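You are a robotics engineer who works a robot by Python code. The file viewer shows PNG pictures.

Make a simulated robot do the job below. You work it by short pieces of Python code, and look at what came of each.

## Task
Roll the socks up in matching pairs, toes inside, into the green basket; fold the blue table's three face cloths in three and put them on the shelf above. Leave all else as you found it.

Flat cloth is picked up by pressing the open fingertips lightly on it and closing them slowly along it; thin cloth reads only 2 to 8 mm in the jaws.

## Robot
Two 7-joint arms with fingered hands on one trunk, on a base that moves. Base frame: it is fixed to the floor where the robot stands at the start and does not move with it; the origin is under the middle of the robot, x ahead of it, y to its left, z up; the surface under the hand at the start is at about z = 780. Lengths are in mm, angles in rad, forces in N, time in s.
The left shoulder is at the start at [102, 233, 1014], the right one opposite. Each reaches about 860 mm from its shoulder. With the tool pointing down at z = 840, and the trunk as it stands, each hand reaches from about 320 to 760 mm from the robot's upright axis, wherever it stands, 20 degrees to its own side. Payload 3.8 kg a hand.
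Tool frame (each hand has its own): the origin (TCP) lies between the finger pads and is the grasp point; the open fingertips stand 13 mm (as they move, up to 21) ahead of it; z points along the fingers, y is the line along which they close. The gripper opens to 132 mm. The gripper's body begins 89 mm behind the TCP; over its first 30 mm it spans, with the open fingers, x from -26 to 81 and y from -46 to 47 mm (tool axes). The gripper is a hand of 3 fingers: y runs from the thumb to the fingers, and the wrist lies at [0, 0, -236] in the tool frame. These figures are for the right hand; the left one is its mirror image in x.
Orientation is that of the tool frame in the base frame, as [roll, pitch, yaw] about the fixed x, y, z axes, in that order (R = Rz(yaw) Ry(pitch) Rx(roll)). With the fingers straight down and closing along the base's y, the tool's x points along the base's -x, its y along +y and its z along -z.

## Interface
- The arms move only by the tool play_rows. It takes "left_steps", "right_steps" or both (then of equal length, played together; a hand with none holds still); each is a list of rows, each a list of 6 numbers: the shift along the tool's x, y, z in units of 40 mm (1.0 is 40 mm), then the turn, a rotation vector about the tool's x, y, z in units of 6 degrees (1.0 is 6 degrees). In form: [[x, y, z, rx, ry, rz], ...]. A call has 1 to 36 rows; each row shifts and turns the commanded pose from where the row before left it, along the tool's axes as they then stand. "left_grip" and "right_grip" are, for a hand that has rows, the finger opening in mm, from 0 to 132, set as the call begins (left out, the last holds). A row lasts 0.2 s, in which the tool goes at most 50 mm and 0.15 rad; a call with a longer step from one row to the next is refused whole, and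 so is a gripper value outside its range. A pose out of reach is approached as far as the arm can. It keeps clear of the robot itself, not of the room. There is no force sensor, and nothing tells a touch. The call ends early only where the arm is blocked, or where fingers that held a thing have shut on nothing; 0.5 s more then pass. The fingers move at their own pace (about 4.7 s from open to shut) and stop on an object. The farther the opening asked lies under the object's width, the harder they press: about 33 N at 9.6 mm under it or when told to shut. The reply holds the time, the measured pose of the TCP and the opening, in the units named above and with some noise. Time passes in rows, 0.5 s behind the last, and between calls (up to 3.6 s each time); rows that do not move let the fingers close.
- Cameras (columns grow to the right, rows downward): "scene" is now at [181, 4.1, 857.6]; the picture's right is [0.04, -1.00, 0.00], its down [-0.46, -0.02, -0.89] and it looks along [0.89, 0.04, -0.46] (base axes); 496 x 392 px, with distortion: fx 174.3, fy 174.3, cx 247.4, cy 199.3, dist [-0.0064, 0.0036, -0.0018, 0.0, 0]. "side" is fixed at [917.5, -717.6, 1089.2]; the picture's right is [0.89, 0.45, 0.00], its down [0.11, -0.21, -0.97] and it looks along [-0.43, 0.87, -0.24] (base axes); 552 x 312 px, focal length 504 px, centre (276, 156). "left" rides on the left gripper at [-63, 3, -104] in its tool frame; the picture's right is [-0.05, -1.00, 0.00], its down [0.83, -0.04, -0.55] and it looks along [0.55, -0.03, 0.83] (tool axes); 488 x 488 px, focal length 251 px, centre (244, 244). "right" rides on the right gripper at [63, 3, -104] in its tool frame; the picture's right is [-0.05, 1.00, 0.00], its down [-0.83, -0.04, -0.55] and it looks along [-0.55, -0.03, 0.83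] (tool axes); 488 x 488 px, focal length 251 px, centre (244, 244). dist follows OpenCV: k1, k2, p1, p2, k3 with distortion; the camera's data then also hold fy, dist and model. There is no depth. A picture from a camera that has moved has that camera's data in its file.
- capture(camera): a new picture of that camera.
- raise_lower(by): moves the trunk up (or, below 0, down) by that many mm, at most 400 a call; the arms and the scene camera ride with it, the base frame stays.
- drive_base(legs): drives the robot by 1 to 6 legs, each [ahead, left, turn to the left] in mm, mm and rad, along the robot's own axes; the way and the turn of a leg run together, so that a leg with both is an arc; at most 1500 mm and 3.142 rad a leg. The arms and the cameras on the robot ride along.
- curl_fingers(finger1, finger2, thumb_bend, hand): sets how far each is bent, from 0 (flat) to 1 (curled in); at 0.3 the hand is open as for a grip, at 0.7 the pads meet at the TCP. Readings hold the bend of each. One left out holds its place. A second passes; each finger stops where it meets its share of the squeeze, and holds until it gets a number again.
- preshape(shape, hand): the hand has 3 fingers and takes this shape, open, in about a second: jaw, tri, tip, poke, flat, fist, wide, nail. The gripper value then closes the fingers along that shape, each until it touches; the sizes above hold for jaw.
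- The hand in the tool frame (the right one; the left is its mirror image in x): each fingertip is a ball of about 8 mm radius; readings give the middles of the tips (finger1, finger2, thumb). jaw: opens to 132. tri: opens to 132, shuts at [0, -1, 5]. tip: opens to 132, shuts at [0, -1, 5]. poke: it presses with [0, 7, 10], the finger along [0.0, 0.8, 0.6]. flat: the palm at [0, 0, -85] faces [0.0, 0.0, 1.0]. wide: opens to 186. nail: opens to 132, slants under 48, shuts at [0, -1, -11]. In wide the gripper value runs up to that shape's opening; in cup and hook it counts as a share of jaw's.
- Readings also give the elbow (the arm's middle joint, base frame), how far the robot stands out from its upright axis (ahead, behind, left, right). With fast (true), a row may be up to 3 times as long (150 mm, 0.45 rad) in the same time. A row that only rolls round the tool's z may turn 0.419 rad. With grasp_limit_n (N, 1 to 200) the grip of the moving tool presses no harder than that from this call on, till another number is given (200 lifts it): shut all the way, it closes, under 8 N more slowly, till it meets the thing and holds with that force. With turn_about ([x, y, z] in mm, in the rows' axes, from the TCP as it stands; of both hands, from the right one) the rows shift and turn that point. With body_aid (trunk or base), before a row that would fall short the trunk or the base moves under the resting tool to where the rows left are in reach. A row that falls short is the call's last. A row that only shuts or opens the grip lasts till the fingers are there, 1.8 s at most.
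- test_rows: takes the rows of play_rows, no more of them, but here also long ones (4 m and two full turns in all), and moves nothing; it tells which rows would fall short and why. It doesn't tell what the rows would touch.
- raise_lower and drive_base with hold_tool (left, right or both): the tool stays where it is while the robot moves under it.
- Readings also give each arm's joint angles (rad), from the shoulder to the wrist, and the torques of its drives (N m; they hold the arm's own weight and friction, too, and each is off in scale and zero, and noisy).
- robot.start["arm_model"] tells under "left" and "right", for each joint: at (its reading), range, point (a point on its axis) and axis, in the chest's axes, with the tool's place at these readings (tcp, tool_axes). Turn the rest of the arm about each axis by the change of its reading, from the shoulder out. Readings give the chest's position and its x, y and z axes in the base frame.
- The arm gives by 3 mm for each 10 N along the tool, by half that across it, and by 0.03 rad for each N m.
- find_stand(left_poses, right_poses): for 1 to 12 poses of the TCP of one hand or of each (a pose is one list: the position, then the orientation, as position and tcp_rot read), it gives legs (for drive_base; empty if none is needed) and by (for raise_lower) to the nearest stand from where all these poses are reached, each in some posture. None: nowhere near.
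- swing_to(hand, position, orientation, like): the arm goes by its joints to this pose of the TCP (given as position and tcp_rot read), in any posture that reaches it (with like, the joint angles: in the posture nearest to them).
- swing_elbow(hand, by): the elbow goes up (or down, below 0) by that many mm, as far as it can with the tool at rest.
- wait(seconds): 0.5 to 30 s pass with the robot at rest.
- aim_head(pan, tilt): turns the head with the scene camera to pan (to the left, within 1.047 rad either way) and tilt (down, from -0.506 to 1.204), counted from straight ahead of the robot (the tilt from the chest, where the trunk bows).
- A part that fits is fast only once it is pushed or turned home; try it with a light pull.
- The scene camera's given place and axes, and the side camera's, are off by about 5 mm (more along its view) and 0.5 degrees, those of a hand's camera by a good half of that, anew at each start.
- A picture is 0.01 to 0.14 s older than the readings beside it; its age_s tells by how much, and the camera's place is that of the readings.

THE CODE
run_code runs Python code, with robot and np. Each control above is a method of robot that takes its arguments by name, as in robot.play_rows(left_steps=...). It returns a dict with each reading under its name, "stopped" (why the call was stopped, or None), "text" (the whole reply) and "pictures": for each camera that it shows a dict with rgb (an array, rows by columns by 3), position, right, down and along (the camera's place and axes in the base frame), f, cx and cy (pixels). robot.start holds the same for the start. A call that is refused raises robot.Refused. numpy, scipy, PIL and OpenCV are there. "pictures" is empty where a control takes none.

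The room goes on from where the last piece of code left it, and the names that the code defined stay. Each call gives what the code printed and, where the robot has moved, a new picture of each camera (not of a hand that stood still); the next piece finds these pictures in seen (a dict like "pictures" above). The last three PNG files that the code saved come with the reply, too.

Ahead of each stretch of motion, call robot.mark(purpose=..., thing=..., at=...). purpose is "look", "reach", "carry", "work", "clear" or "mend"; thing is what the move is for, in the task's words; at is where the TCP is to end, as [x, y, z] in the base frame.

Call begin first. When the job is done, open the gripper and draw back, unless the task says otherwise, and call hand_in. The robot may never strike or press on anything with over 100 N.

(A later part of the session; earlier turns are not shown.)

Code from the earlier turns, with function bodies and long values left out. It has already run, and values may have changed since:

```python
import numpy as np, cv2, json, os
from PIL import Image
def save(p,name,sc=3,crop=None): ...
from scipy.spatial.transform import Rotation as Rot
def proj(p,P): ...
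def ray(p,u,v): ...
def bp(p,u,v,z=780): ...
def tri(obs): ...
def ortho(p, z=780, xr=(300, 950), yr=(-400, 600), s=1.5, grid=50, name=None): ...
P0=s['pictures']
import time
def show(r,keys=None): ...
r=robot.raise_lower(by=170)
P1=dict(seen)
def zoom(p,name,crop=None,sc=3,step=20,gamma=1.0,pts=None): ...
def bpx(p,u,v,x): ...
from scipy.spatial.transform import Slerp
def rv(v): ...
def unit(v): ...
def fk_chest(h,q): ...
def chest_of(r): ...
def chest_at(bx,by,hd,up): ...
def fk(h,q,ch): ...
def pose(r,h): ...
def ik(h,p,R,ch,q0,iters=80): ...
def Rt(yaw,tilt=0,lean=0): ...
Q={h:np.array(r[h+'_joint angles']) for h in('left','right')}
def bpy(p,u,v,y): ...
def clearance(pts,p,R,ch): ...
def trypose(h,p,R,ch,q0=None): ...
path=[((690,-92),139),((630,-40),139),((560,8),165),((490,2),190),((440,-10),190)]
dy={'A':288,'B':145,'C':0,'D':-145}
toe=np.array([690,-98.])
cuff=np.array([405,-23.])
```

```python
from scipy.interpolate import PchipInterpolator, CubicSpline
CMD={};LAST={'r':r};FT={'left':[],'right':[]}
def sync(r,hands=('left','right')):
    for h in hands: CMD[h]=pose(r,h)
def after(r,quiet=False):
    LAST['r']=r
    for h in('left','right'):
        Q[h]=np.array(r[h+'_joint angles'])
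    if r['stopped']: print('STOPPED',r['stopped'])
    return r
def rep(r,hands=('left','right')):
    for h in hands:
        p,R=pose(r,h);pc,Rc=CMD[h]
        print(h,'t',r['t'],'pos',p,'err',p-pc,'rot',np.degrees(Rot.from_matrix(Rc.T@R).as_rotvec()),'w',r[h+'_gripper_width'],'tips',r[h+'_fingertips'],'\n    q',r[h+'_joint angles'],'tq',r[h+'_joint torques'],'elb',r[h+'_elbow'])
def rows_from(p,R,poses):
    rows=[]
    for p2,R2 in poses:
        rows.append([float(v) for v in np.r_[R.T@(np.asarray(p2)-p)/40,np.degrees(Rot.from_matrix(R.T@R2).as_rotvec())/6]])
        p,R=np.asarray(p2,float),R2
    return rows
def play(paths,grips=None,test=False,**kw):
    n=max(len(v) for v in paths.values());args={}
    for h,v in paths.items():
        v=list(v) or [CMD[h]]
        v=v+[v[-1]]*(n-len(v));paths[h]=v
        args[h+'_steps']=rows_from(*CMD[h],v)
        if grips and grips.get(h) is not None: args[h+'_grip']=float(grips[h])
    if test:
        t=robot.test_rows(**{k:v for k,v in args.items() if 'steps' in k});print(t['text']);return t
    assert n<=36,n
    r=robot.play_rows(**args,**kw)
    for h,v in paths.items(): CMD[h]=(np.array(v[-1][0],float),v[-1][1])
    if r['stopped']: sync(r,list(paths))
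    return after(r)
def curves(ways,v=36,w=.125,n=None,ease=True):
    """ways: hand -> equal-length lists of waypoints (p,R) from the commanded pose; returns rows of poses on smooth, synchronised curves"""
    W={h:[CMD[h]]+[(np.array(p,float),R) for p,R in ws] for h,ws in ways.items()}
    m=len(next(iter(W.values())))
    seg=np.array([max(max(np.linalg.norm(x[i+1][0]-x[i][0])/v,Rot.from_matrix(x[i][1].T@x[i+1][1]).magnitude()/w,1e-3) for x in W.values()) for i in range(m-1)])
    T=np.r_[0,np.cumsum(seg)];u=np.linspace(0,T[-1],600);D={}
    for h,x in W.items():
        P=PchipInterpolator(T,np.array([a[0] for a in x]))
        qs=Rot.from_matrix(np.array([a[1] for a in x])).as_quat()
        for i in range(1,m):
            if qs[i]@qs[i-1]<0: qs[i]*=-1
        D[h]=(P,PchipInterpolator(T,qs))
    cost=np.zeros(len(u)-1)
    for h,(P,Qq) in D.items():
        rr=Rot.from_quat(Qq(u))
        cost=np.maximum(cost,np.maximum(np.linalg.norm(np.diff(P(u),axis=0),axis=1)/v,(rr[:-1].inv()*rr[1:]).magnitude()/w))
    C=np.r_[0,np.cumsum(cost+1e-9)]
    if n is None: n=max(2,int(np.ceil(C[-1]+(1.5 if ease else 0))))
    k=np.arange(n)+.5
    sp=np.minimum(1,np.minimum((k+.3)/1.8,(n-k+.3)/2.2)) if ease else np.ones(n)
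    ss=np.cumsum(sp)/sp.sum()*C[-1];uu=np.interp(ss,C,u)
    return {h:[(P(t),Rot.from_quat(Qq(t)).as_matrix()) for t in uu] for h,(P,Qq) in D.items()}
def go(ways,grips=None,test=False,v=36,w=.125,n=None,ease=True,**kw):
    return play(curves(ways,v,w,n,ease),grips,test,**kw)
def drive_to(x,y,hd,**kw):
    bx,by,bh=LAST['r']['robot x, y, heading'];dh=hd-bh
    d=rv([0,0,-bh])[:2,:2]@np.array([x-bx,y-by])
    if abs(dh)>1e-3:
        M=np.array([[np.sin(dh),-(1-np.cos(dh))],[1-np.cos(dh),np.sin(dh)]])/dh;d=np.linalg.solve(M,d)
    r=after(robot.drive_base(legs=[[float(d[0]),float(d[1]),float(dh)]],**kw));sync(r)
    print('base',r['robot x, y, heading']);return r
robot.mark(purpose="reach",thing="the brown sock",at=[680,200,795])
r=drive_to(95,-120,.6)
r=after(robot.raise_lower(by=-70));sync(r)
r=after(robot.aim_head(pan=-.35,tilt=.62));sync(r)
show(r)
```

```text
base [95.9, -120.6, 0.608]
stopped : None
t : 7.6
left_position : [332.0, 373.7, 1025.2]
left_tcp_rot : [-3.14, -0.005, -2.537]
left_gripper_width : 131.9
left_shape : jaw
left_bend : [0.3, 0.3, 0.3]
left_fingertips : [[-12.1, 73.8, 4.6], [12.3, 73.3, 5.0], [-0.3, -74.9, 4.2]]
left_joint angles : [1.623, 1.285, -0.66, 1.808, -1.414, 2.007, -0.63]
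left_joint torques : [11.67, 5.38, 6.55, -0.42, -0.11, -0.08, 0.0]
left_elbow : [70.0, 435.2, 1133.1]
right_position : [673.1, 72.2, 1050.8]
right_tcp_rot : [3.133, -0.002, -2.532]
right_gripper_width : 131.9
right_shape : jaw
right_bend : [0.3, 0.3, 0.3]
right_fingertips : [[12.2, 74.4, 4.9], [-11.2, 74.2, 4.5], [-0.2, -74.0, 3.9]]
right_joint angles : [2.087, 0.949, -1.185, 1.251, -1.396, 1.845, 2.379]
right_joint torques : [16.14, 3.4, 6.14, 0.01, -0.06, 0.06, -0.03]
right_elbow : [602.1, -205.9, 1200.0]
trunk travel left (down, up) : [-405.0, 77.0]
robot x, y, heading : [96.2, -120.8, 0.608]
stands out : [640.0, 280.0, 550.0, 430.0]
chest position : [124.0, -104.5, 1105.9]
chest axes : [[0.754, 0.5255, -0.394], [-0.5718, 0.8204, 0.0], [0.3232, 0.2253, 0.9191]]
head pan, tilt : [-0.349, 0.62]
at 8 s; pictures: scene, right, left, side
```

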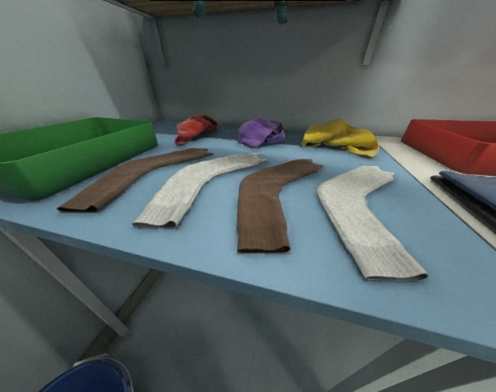

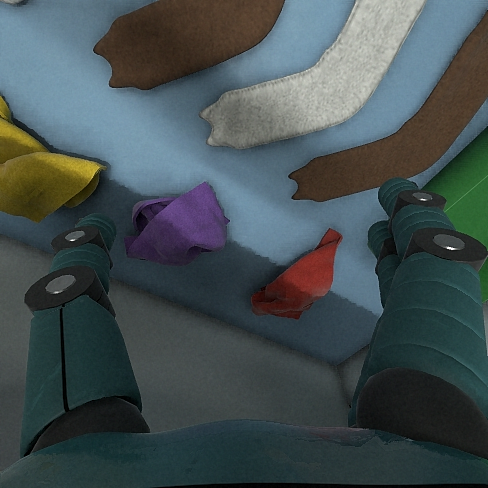

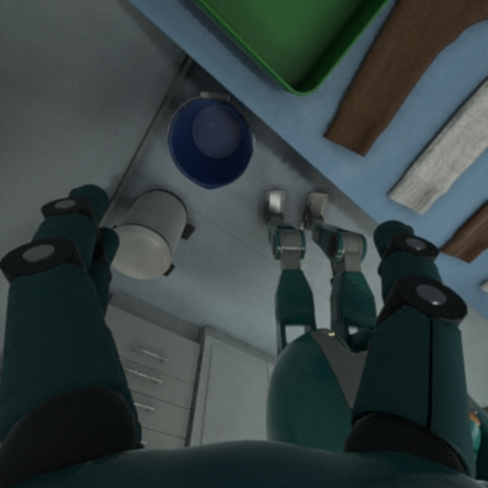

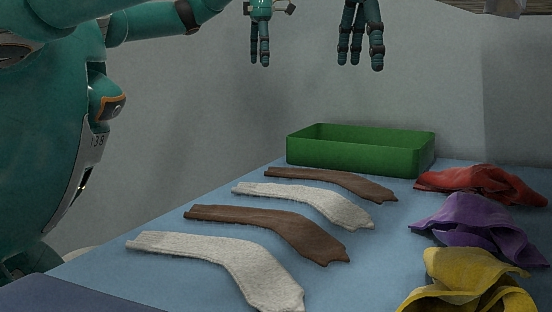

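```python
P2=dict(seen)
ortho(P2['right'],z=786,xr=(540,1060),yr=(-280,420),s=2,grid=20,name='a.png')
ortho(P2['left'],z=786,xr=(340,560),yr=(-40,420),s=3,grid=20,name='b.png')
def hv(a): return np.array([np.cos(np.radians(a)),np.sin(np.radians(a)),0])
Z=np.array([0,0,1.])
toeA=np.array([699,180,0.]);cuffA=np.array([399,264,0.])
pr=toeA-hv(318)*20+Z*850;pl=cuffA-hv(191)*20+Z*850
go({'right':[(np.array([660,130,930.]),Rt(225)),(pr,Rt(318,4))],'left':[(np.array([385,310,940.]),Rt(160)),(pl,Rt(191,4))]},test=True,w=.14)
print(len(curves({'right':[(np.array([660,130,930.]),Rt(225)),(pr,Rt(318,4))]},w=.14)['right']))
```

```text
every row is in reach
left fingertips at the last pose, as now bent (base frame): [[343.0, 266.0, 840.0], [348.0, 242.0, 840.0], [492.0, 282.0, 851.0]]
right fingertips at the last pose, as now bent (base frame): [[746.0, 153.0, 839.0], [730.0, 135.0, 839.0], [628.0, 244.0, 851.0]]
26
at 8 s; pictures: scene, side, a.png, b.png
```

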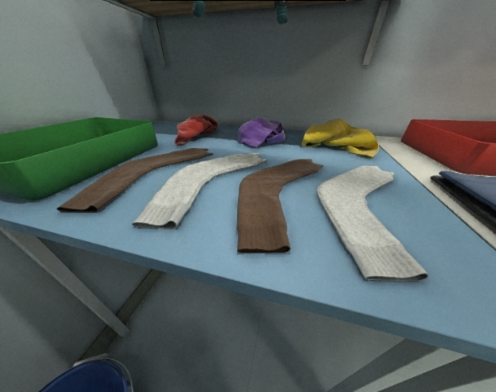

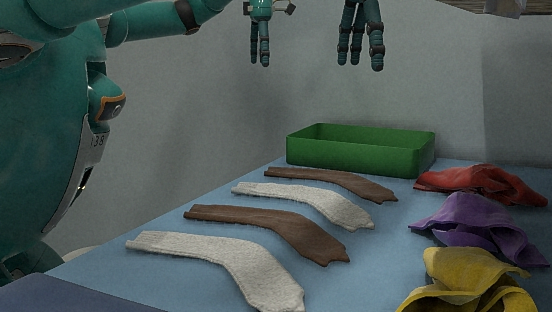

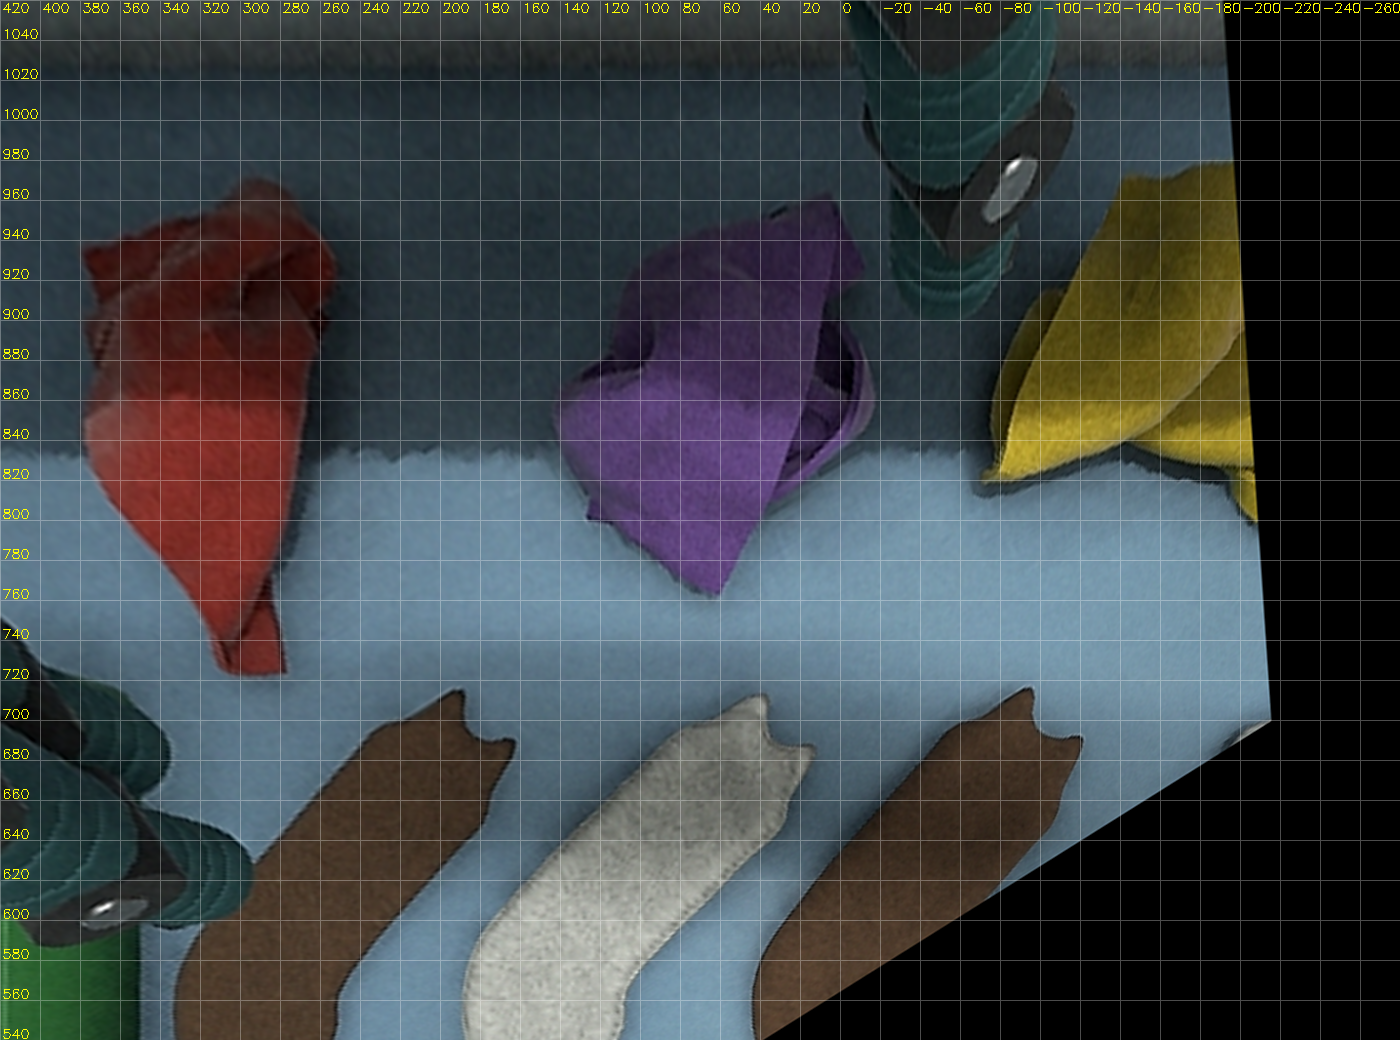

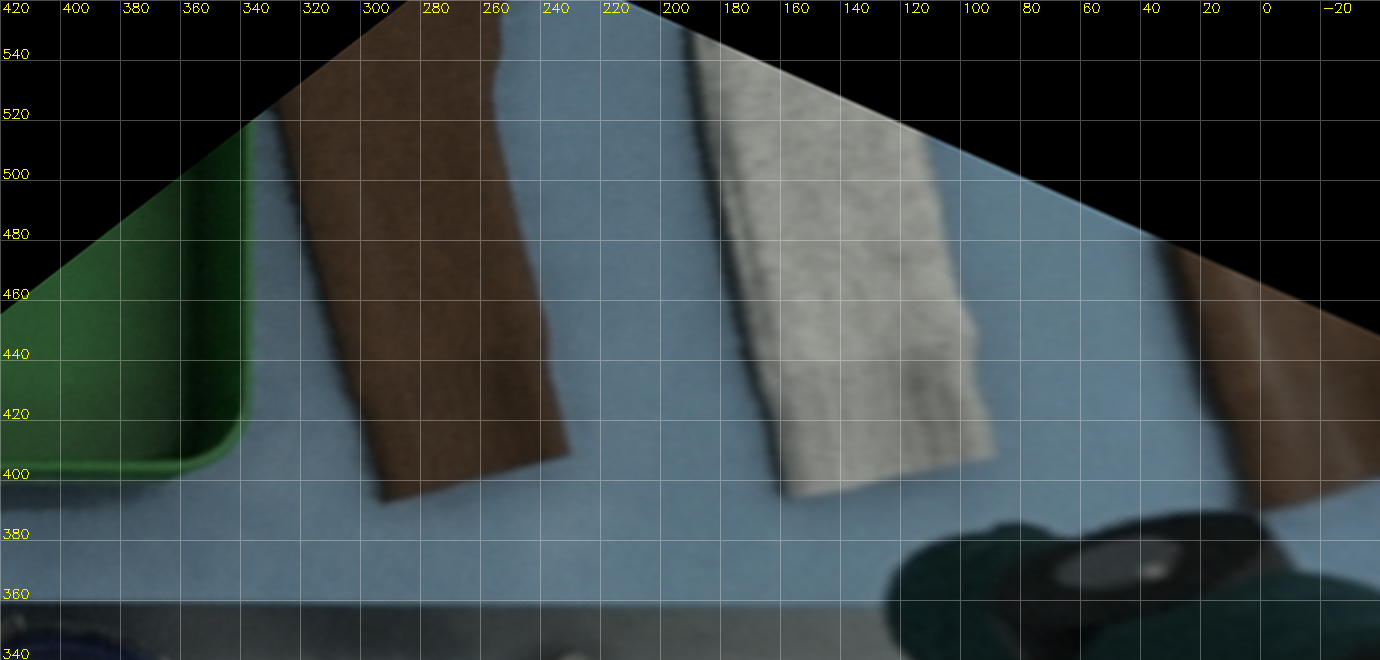

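```python
toeA=np.array([702,176.5,0.]);cuffA=np.array([400,262,0.])
pr=toeA-hv(318)*22+Z*845;pl=cuffA-hv(192)*22+Z*845
robot.mark(purpose="reach",thing="the left brown sock, by toe and cuff",at=[float(v) for v in pr[:2]]+[800])
t0=time.time()
r=go({'right':[(np.array([660,130,930.]),Rt(225)),(pr,Rt(318,4))],'left':[(np.array([385,310,940.]),Rt(160)),(pl,Rt(192,4))]},grips={'left':56,'right':56},w=.14)
rep(r);print(time.time()-t0);print(r['text'][-600:])
```

```text
left t 13.2 pos [421.2 266.4 845.2] err [-0.32 -0.17  0.2 ] rot [-0.13 -0.11  0.1 ] w 55.4 tips [[-11.8, 36.5, 5.3], [11.9, 36.2, 4.8], [0.6, -36.9, 3.9]] 
    q [1.581, 0.998, -1.087, 1.901, -1.733, 1.573, 0.833] tq [13.1, 5.18, 7.38, 0.22, -0.07, 0.0, 0.04] elb [147.1, 413.0, 1071.1]
right t 13.2 pos [684.6 190.8 844.6] err [-1.05 -0.42 -0.4 ] rot [-0.01 -0.12 -0.06] w 55.4 tips [[11.8, 36.0, 4.7], [-12.3, 36.3, 4.9], [-0.1, -36.4, 4.4]] 
    q [1.873, 0.483, -1.267, 0.672, -1.552, 1.506, -1.22] tq [19.51, 4.34, 4.39, 0.99, 0.1, 0.13, -0.06] elb [560.2, -85.0, 1093.9]
4.293323516845703
6.4, 4.4]]
right_joint angles: [1.873, 0.483, -1.267, 0.672, -1.552, 1.506, -1.22]
right_joint torques: [19.51, 4.34, 4.39, 0.99, 0.1, 0.13, -0.06]
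right_elbow: [560.2, -85.0, 1093.9]
left joints allow a turn about the tool's z of: [3.84, -2.269]
right joints allow a turn about the tool's z of: [4.189, -1.745]
trunk travel left (down, up): [-405.0, 77.0]
robot x, y, heading: [96.2, -120.8, 0.608]
stands out: [750.0, 280.0, 480.0, 310.0]
chest position: [123.8, -104.9, 1106.5]
chest axes: [[0.7546, 0.526, -0.3923], [-0.5718, 0.8204, 0.0], [0.3219, 0.2243, 0.9198]]
head pan, tilt: [-0.349, 0.62]
at 13 s; pictures: scene, right, left, side
```

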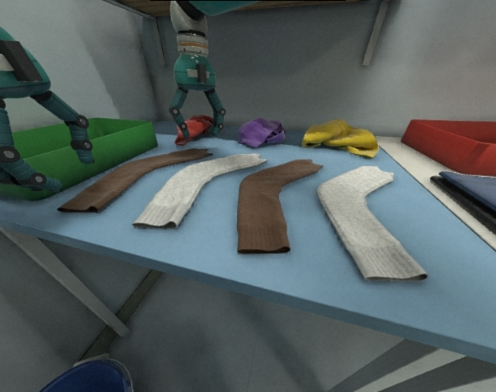

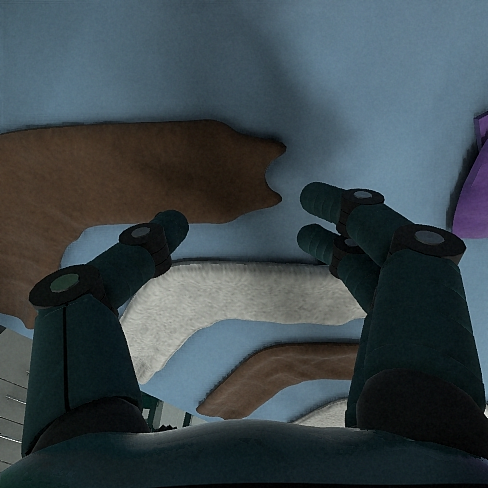

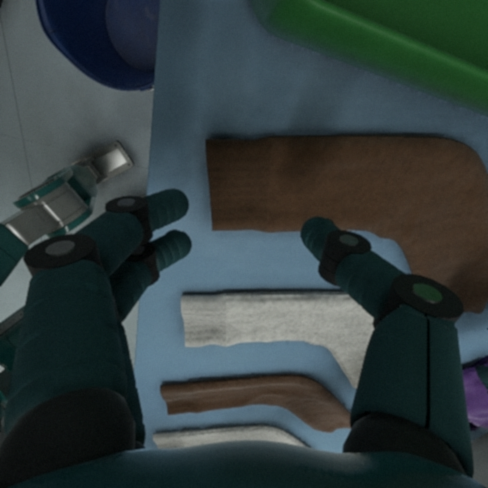

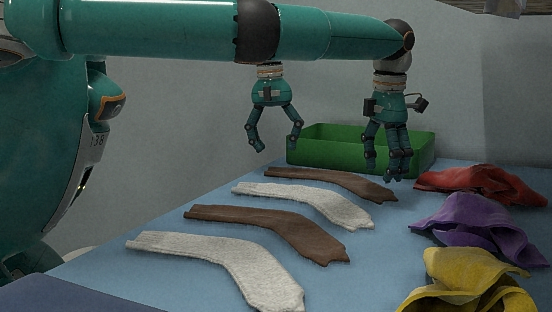

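```python
P3=dict(seen)
print(tri([(P2['right'],289.3,175.5),(P3['right'],281.5,201)]),tri([(P2['right'],292.5,198),(P3['right'],286,148.5)]))
print(tri([(P2['left'],324,136),(P3['left'],206,140)]),tri([(P2['left'],364,156),(P3['left'],213,229)]))
def tips_w(r,h):
    p,R=pose(r,h);return np.array(r[h+'_fingertips'])@R.T+p
a=zoom(P3['right'],None,crop=(130,100,400,290),sc=3,gamma=.6,pts=tips_w(r,'right'))
b=zoom(P3['left'],None,crop=(100,100,370,290),sc=3,gamma=.6,pts=tips_w(r,'left'))
Image.fromarray(np.hstack([a,b])).save('a.png')
a=ortho(P3['right'],z=784,xr=(620,760),yr=(120,300),s=4,grid=20)
b=ortho(P3['left'],z=786,xr=(350,490),yr=(180,360),s=4,grid=20)
Image.fromarray(np.hstack([a,b])).save('b.png')
zoom(P3['side'],'c.png',crop=(230,60,450,220),sc=6,gamma=.7,pts=np.r_[tips_w(r,'right'),tips_w(r,'left')]);
```

```text
(array([690.71, 166.52, 777.16]), [1.523637373452609, 1.5236373734527682]) (array([716.87, 193.08, 778.84]), [1.4037543156139263, 1.4037543156142407])
(array([394.23, 289.34, 779.77]), [0.6126701788044113, 0.6126701788042483]) (array([409.96, 231.03, 787.72]), [1.0778971956064671, 1.0778971956064427])
at 13 s; pictures: a.png, b.png, c.png
```

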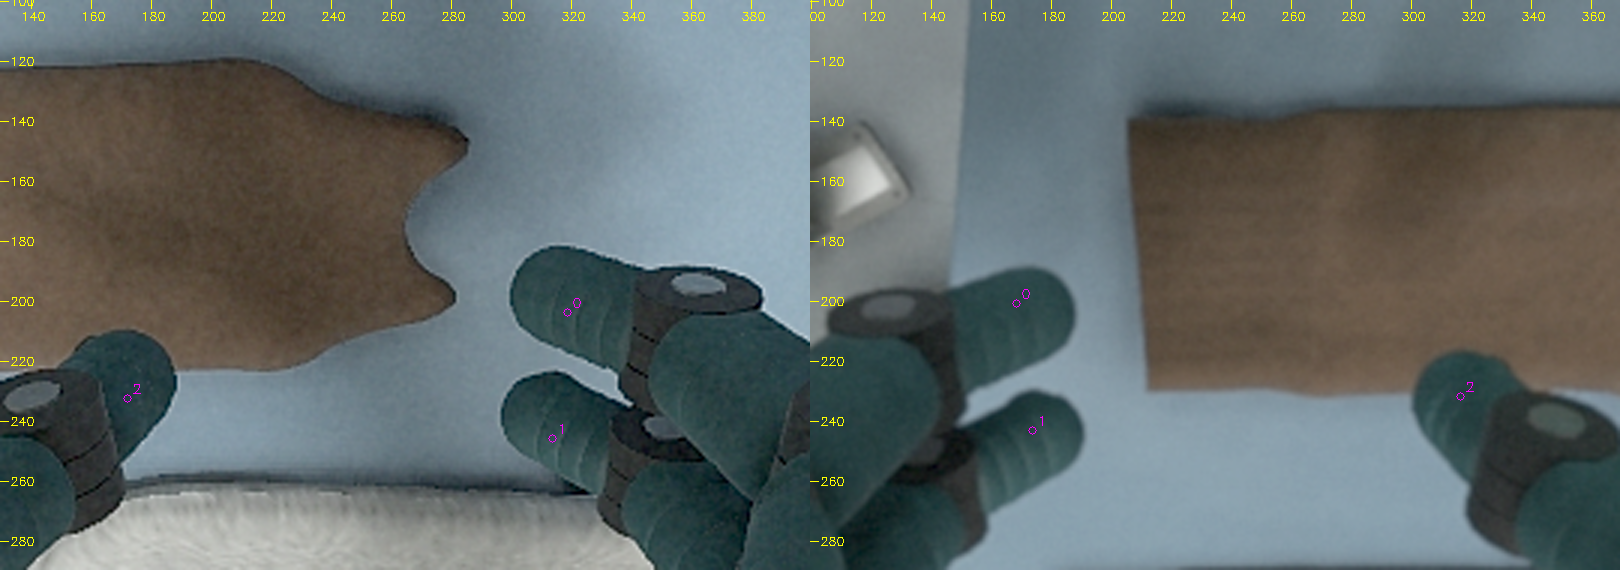

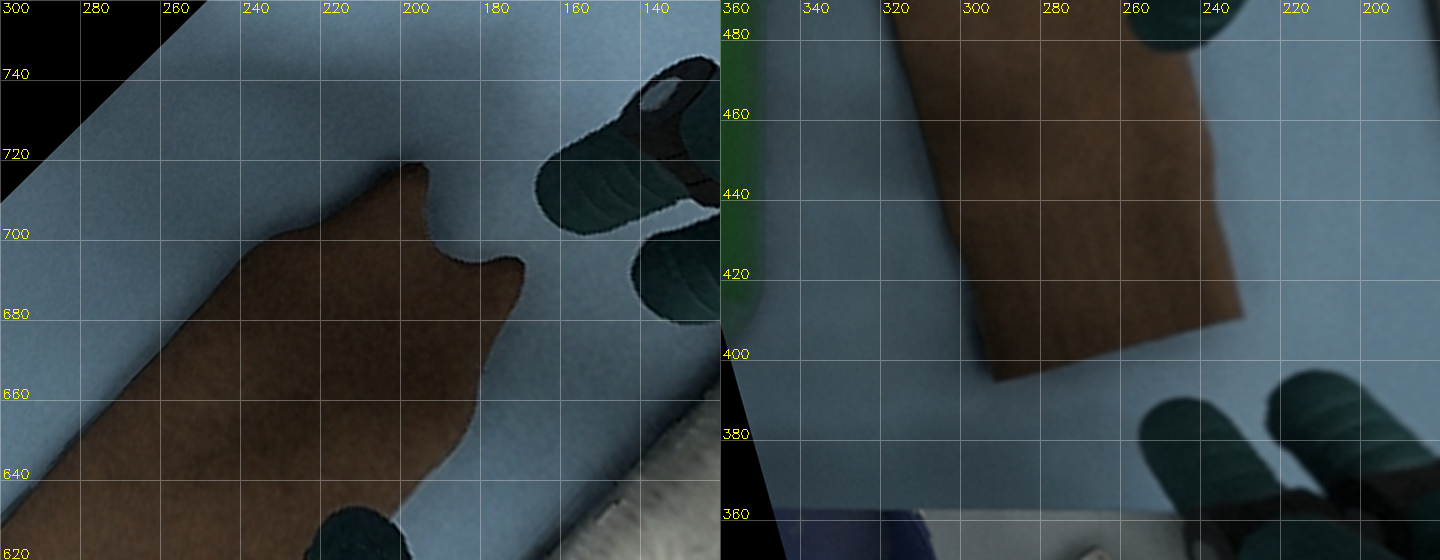

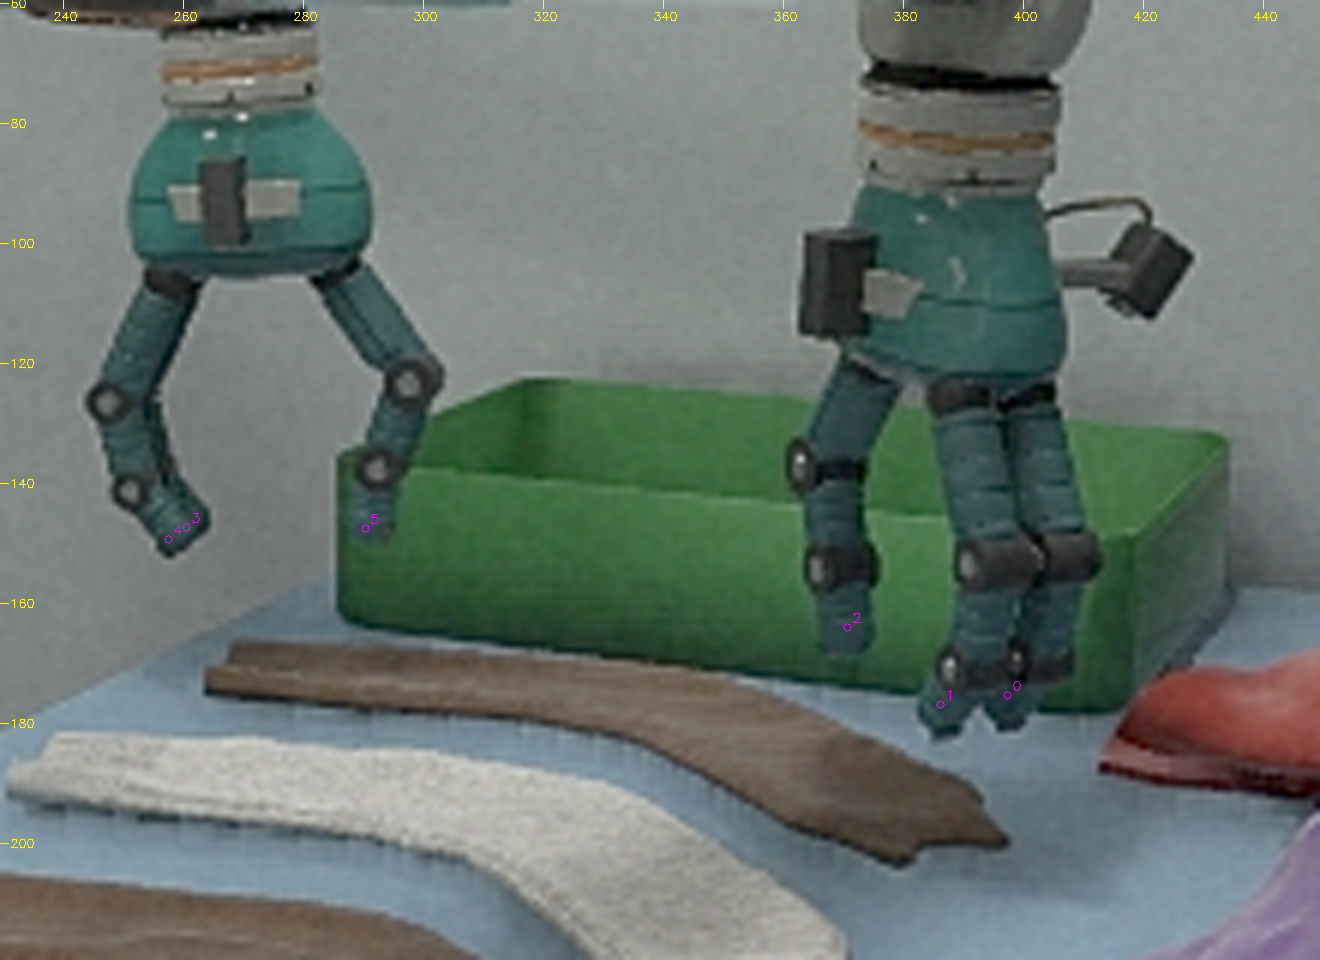

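```python
toeA=np.array([704,180,0.]);cuffA=np.array([402,261,0.])
pr=toeA-hv(318)*24+Z*793;pl=cuffA-hv(192)*23+Z*793
r=go({'right':[(pr,Rt(318,4))],'left':[(pl,Rt(192,4))]},v=12)
rep(r)
```

```text
left t 14.7 pos [423.  265.5 794.6] err [-1.5  -0.28  1.6 ] rot [-0.18 -0.11  0.1 ] w 55.8 tips [[-11.8, 36.5, 5.3], [11.9, 36.2, 4.8], [0.6, -36.9, 3.9]] 
    q [1.504, 0.956, -1.136, 1.857, -1.826, 1.499, 0.815] tq [12.29, 3.66, 5.67, 0.82, -0.11, -0.27, 0.05] elb [148.0, 408.0, 1044.0]
right t 14.7 pos [686.2 195.7 797.4] err [ 0.04 -0.36  4.4 ] rot [-0.41  0.12  0.09] w 55.4 tips [[11.8, 36.0, 4.7], [-12.3, 36.3, 4.9], [-0.1, -36.4, 4.4]] 
    q [1.824, 0.387, -1.286, 0.522, -1.571, 1.433, -1.292] tq [14.29, 2.04, 2.31, 1.73, 0.14, -0.29, -0.04] elb [542.8, -66.7, 1070.1]
at 15 s; pictures: scene, right, left, side
```

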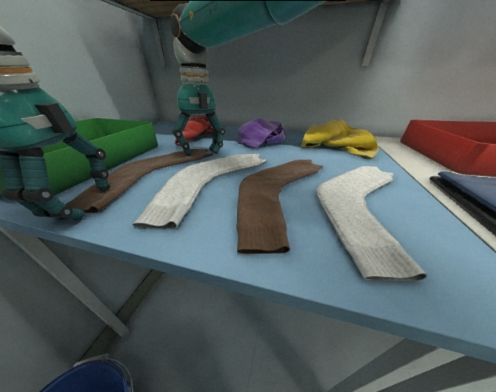

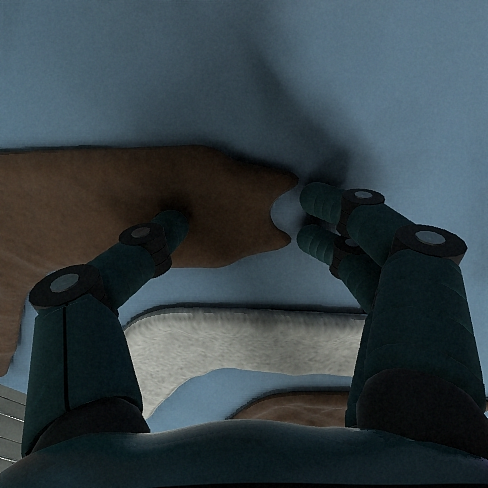

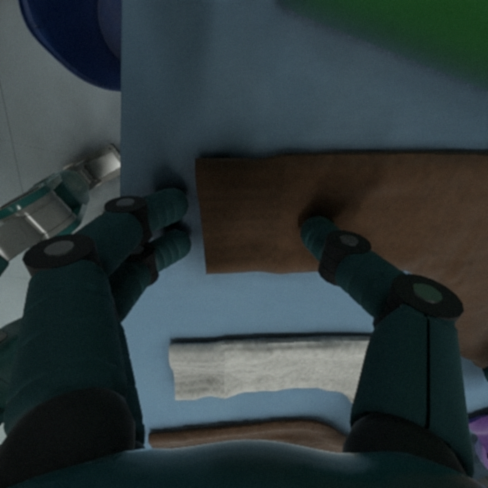

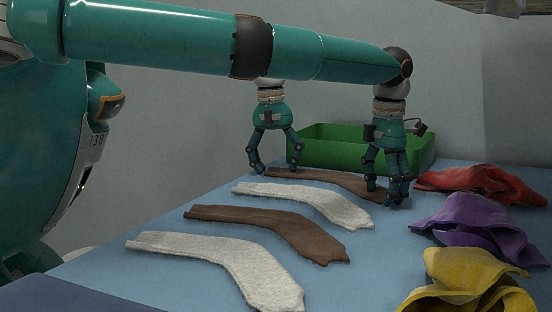

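```python
def line(h,p1,R1,n,p0=None):
    pa,Ra=CMD[h]
    if p0 is not None: pa=np.array(p0,float)
    sl=Slerp([0,1],Rot.from_matrix([Ra,R1]))
    return [(pa+(np.array(p1,float)-pa)*t,sl(t).as_matrix()) for t in (np.arange(n)+1)/n]
pr1=pr-hv(318)*24;pr1[2]=795;pl1=pl-hv(192)*24;pl1[2]=792
A={'right':line('right',pr1,Rt(318,4),9,p0=pr+Z*3),'left':line('left',pl1,Rt(192,4),9)}
for h in A: A[h]+= [A[h][-1]]*2
r=play(A,{'left':0,'right':0},grasp_limit_n=15)
rep(r)
```

```text
left t 17.4 pos [447.7 270.7 793.6] err [-0.27 -0.07  1.6 ] rot [-0.01 -0.16  0.11] w 0.0 tips [[-12.1, 7.1, 8.0], [12.6, 9.0, 7.4], [-0.2, -8.4, 5.7]] 
    q [1.543, 0.909, -1.157, 1.756, -1.819, 1.485, 0.771] tq [12.77, 4.32, 5.86, 0.75, -0.21, -0.26, 0.03] elb [165.1, 399.9, 1046.1]
right t 17.4 pos [668.2 211.8 797.5] err [-0.13 -0.32  2.5 ] rot [-0.01  0.01  0.1 ] w 0.0 tips [[12.1, 5.1, 7.0], [-12.7, 7.7, 6.1], [-0.4, -6.3, 5.0]] 
    q [1.834, 0.351, -1.286, 0.515, -1.569, 1.431, -1.258] tq [16.13, 2.66, 2.94, 1.77, 0.31, -0.05, 0.02] elb [534.9, -57.2, 1070.0]
at 18 s; pictures: scene, right, left, side
```

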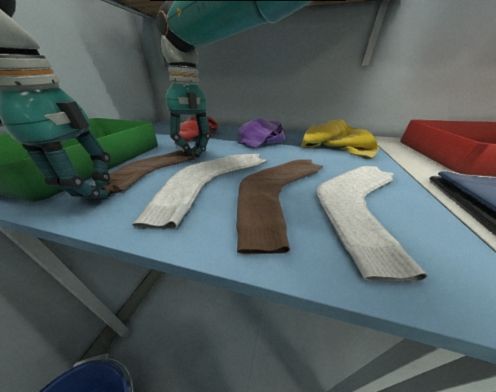

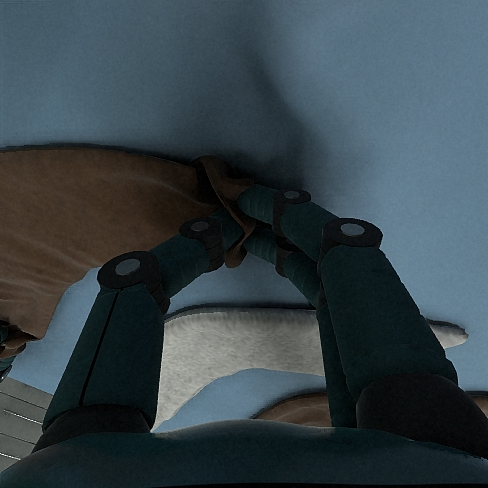

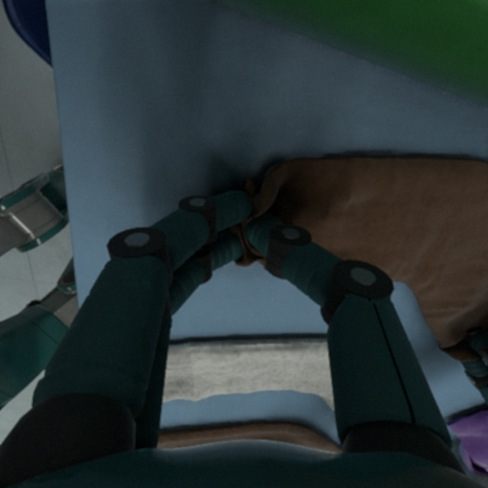

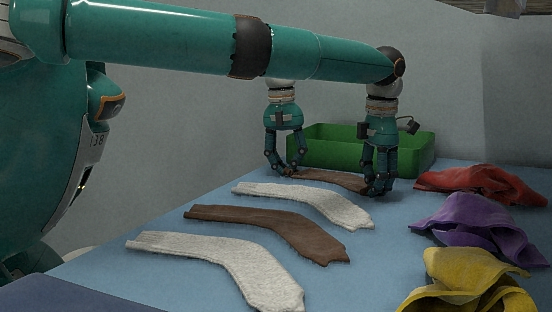

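```python
P4=dict(seen)
a=zoom(P4['right'],None,crop=(140,120,330,290),sc=4,gamma=.5)
b=zoom(P4['left'],None,crop=(160,120,350,290),sc=4,gamma=.5)
Image.fromarray(np.hstack([a,b])).save('a.png')
print(CMD)
```

```text
{'left': (array([447.97, 270.77, 792.  ]), array([[ 0.21, -0.98,  0.07],
       [-0.98, -0.21,  0.01],
       [ 0.  , -0.07, -1.  ]])), 'right': (array([668.33, 212.12, 795.  ]), array([[ 0.67,  0.74, -0.05],
       [ 0.74, -0.67,  0.05],
       [-0.  , -0.07, -1.  ]]))}
at 18 s; pictures: a.png
```

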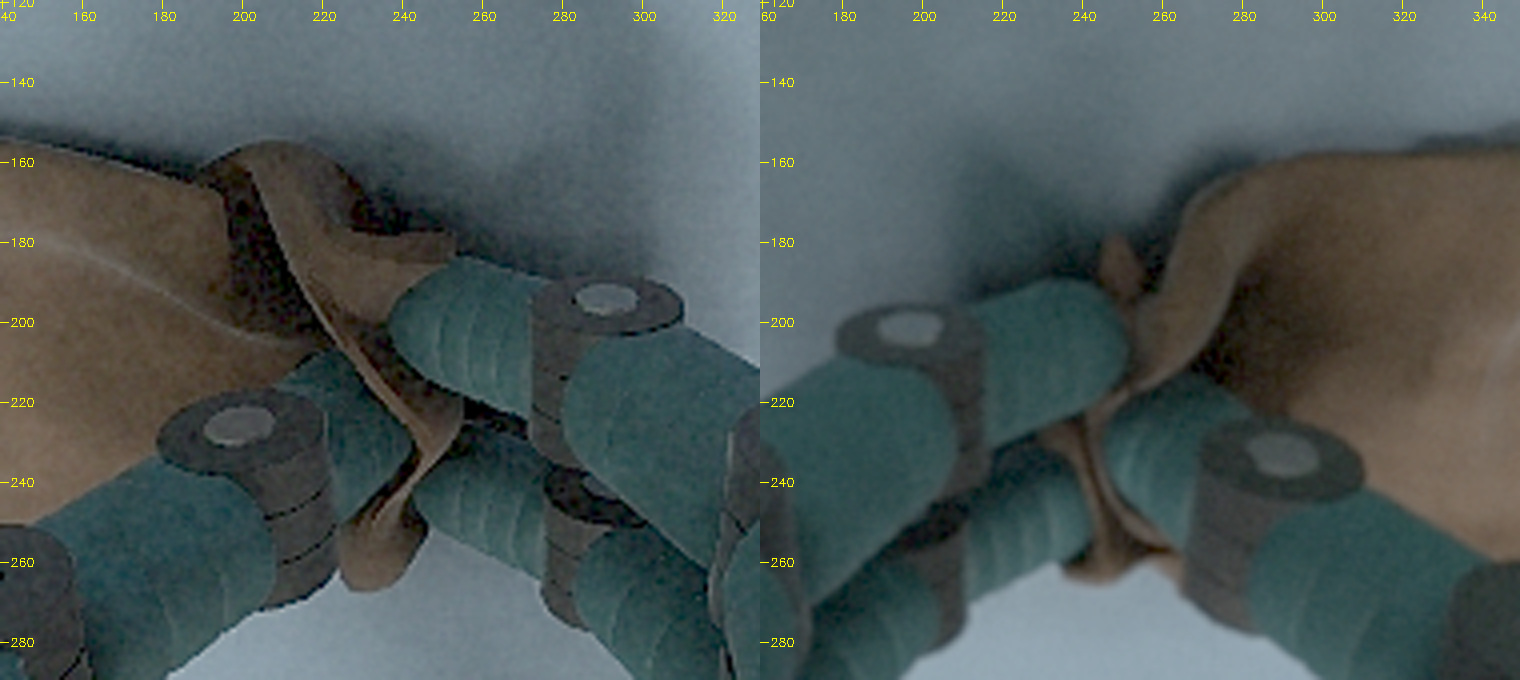

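```python
DA=np.array([1,-285.,0]);nrm=np.array([.259,.966,0])
robot.mark(purpose="carry",thing="the left brown sock onto its mate",at=[float(v) for v in (pr1+DA+Z*8)])
def both(offs):
    return {'right':[(pr1+o,Rt(318,4)) for o in offs],'left':[(pl1+o,Rt(192,4)) for o in offs]}
r=go(both([Z*50+np.array([0,3,0]),Z*115+np.array([0,-50,0]),DA+nrm*80+Z*105]),v=24)
rep(r)
```

```text
left t 20.9 pos [469.6  62.8 896.8] err [-0.09 -0.25 -0.2 ] rot [-0.01 -0.   -0.02] w 0.0 tips [[-12.8, 3.6, 6.4], [12.4, 6.2, 5.7], [0.2, -6.7, 5.5]] 
    q [1.84, 0.497, -1.136, 1.808, -1.693, 1.702, 1.278] tq [13.9, 3.35, 7.19, 0.66, -0.06, -0.09, 0.01] elb [288.1, 304.9, 1089.0]
right t 20.9 pos [689.1   5.  899.7] err [-0.95  0.6  -0.3 ] rot [-0.07 -0.12 -0.12] w 0.0 tips [[12.0, 4.5, 6.5], [-12.3, 5.5, 6.1], [-0.4, -6.3, 5.0]] 
    q [1.733, 1.157, -1.176, 1.545, -1.468, 1.56, -1.018] tq [15.11, 4.73, 6.69, 0.38, 0.0, 0.06, 0.01] elb [619.0, -292.9, 1126.8]
at 21 s; pictures: scene, right, left, side
```

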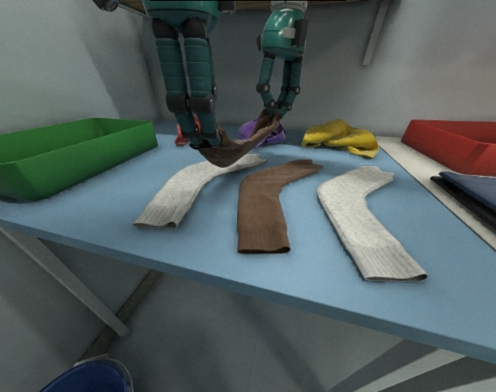

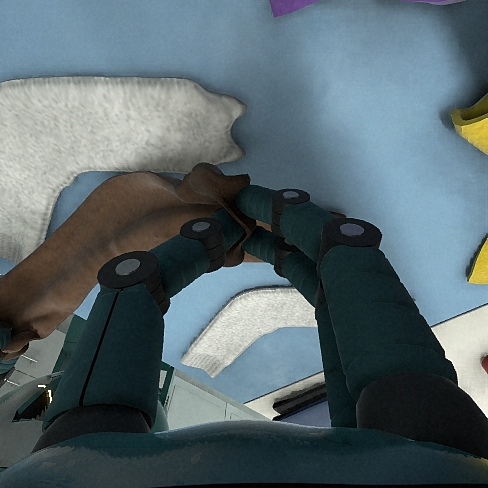

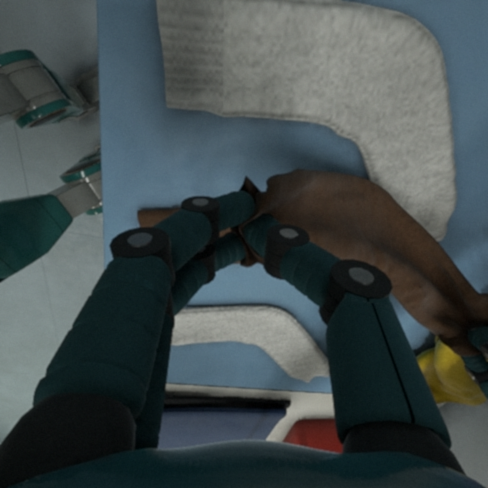

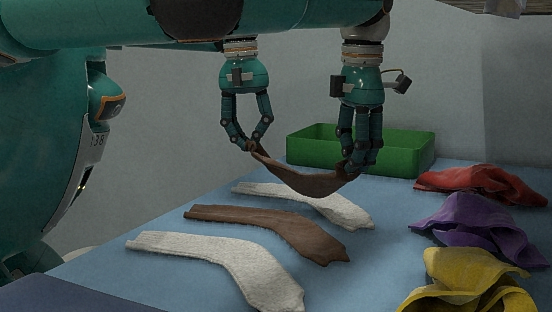

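```python
P5=dict(seen)
print(tri([(P5['side'],316,197),(P5['scene'],222,167)]))
zoom(P5['side'],'a.png',crop=(200,110,400,280),sc=6,gamma=.6)
zoom(P5['scene'],'b.png',crop=(150,90,330,200),sc=7,gamma=.6);
```

```text
(array([588.47, 100.63, 795.6 ]), [3.5859798539109846, 3.58597985391102])
at 21 s; pictures: a.png, b.png
```

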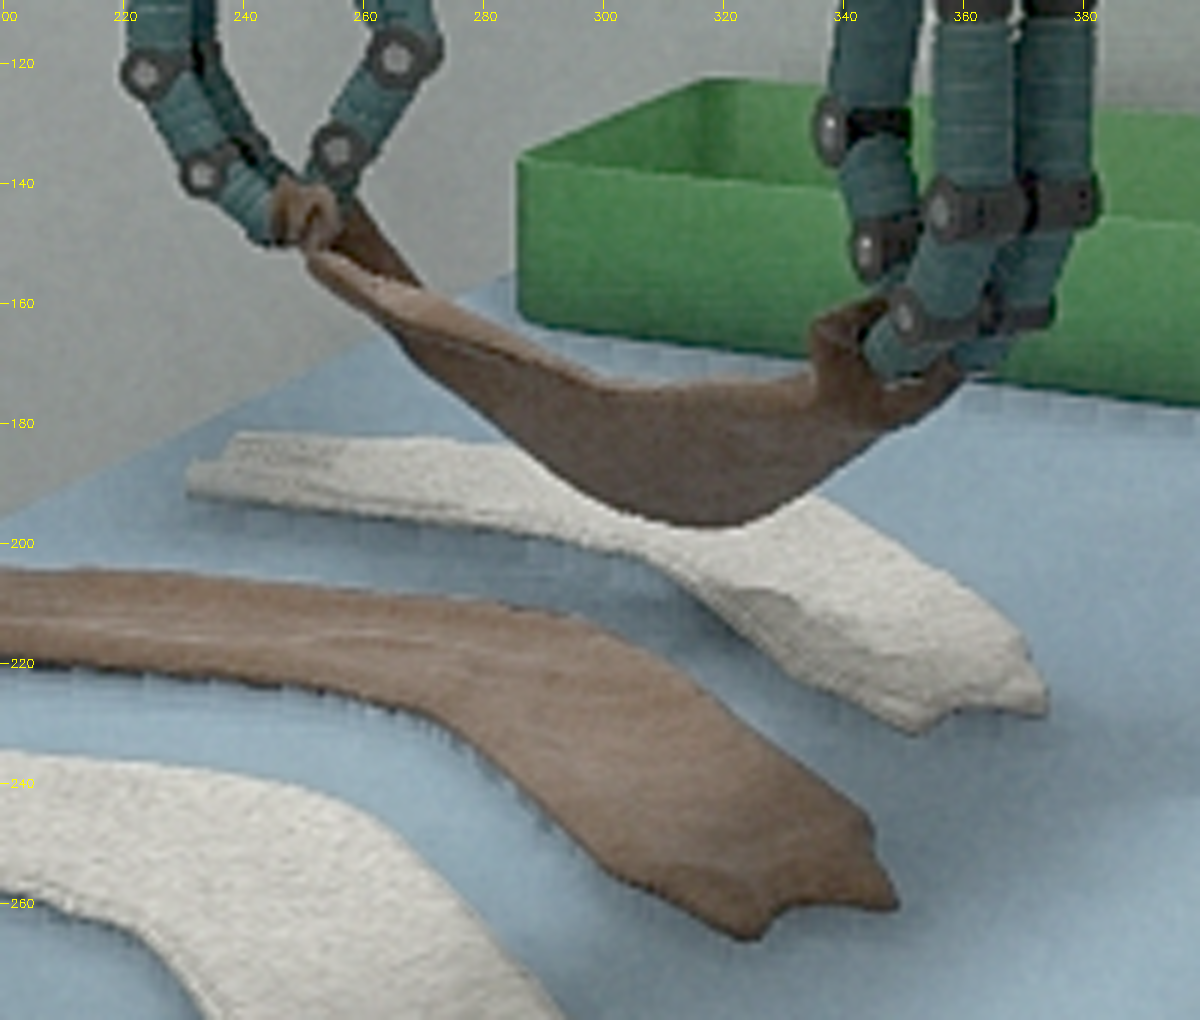

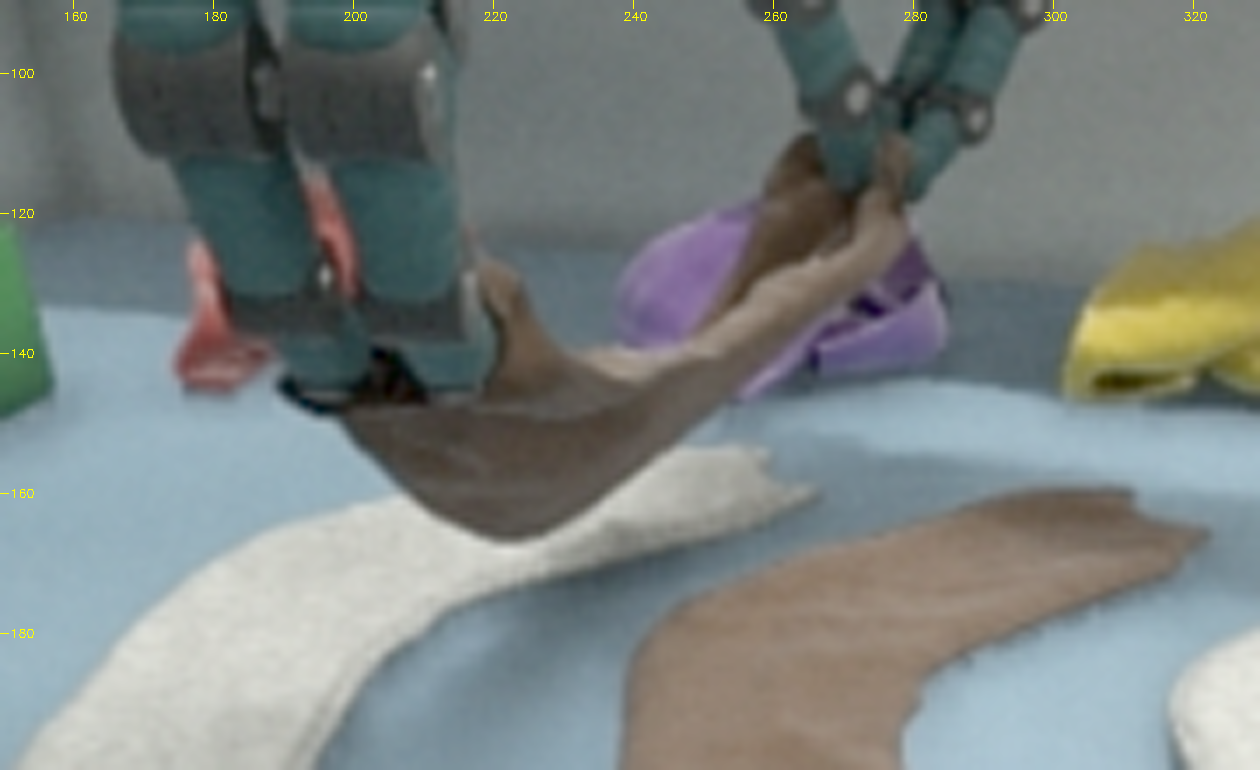

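```python
def sil(p,uvs,x0=570):
    # points along the rays, near plane x=x0
    for u,v in uvs:
        print((u,v),[bp(p,u,v,z).round(0) for z in(860,830,800)])
print('left');sil(P5['left'],[(330,171),(370,180),(400,207),(430,240)])
print('right');sil(P5['right'],[(135,171),(105,185),(70,215)])
print('side');sil(P5['side'],[(316,197),(300,193)])
print('scene');sil(P5['scene'],[(222,167),(210,161)])
```

```text
left
(330, 171) [array([516.,  93., 860.]), array([531.,  87., 830.]), array([546.,  81., 800.])]
(370, 180) [array([543.,  94., 860.]), array([564.,  88., 830.]), array([584.,  82., 800.])]
(400, 207) [array([573.,  82., 860.]), array([599.,  74., 830.]), array([626.,  66., 800.])]
(430, 240) [array([611.,  65., 860.]), array([646.,  52., 830.]), array([681.,  40., 800.])]
right
(135, 171) [array([653.,  65., 860.]), array([635.,  69., 830.]), array([617.,  73., 800.])]
(105, 185) [array([631.,  73., 860.]), array([609.,  79., 830.]), array([586.,  85., 800.])]
(70, 215) [array([593.,  80., 860.]), array([563.,  87., 830.]), array([532.,  94., 800.])]
side
(316, 197) [array([659., -71., 860.]), array([625.,  14., 830.]), array([591.,  99., 800.])]
(300, 193) [array([630., -64., 860.]), array([593.,  22., 830.]), array([555., 107., 800.])]
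scene
(222, 167) [array([453.,  40., 860.]), array([513.,  66., 830.]), array([573.,  93., 800.])]
(210, 161) [array([467.,  62., 860.]), array([531.,  96., 830.]), array([594., 129., 800.])]
at 21 s; pictures: none, as the robot has not moved
```

```python
r=go(both([DA+nrm*43+Z*84,DA+nrm*21+Z*58,DA+nrm*7+Z*33,DA+Z*10]),v=16)
rep(r)
```

```text
left t 23.4 pos [448.7 -14.5 801.4] err [-0.27 -0.27 -0.6 ] rot [-0.01  0.01  0.09] w 0.0 tips [[-12.8, 3.6, 6.4], [12.4, 6.2, 5.7], [0.2, -6.7, 5.5]] 
    q [1.738, 0.295, -1.307, 1.792, -1.881, 1.597, 1.443] tq [13.38, 1.92, 6.94, 1.21, -0.21, -0.1, -0.03] elb [308.0, 253.9, 1034.0]
right t 23.4 pos [668.  -72.5 804.7] err [-1.33  0.38 -0.3 ] rot [-0.3  -0.11  0.11] w 0.0 tips [[12.0, 4.5, 6.5], [-12.3, 5.5, 6.1], [-0.4, -6.3, 5.0]] 
    q [1.485, 1.333, -1.203, 1.789, -1.562, 1.342, -1.004] tq [12.06, 6.56, 6.71, 0.88, -0.01, -0.02, -0.07] elb [606.1, -365.9, 1099.9]
at 24 s; pictures: scene, right, left, side
```

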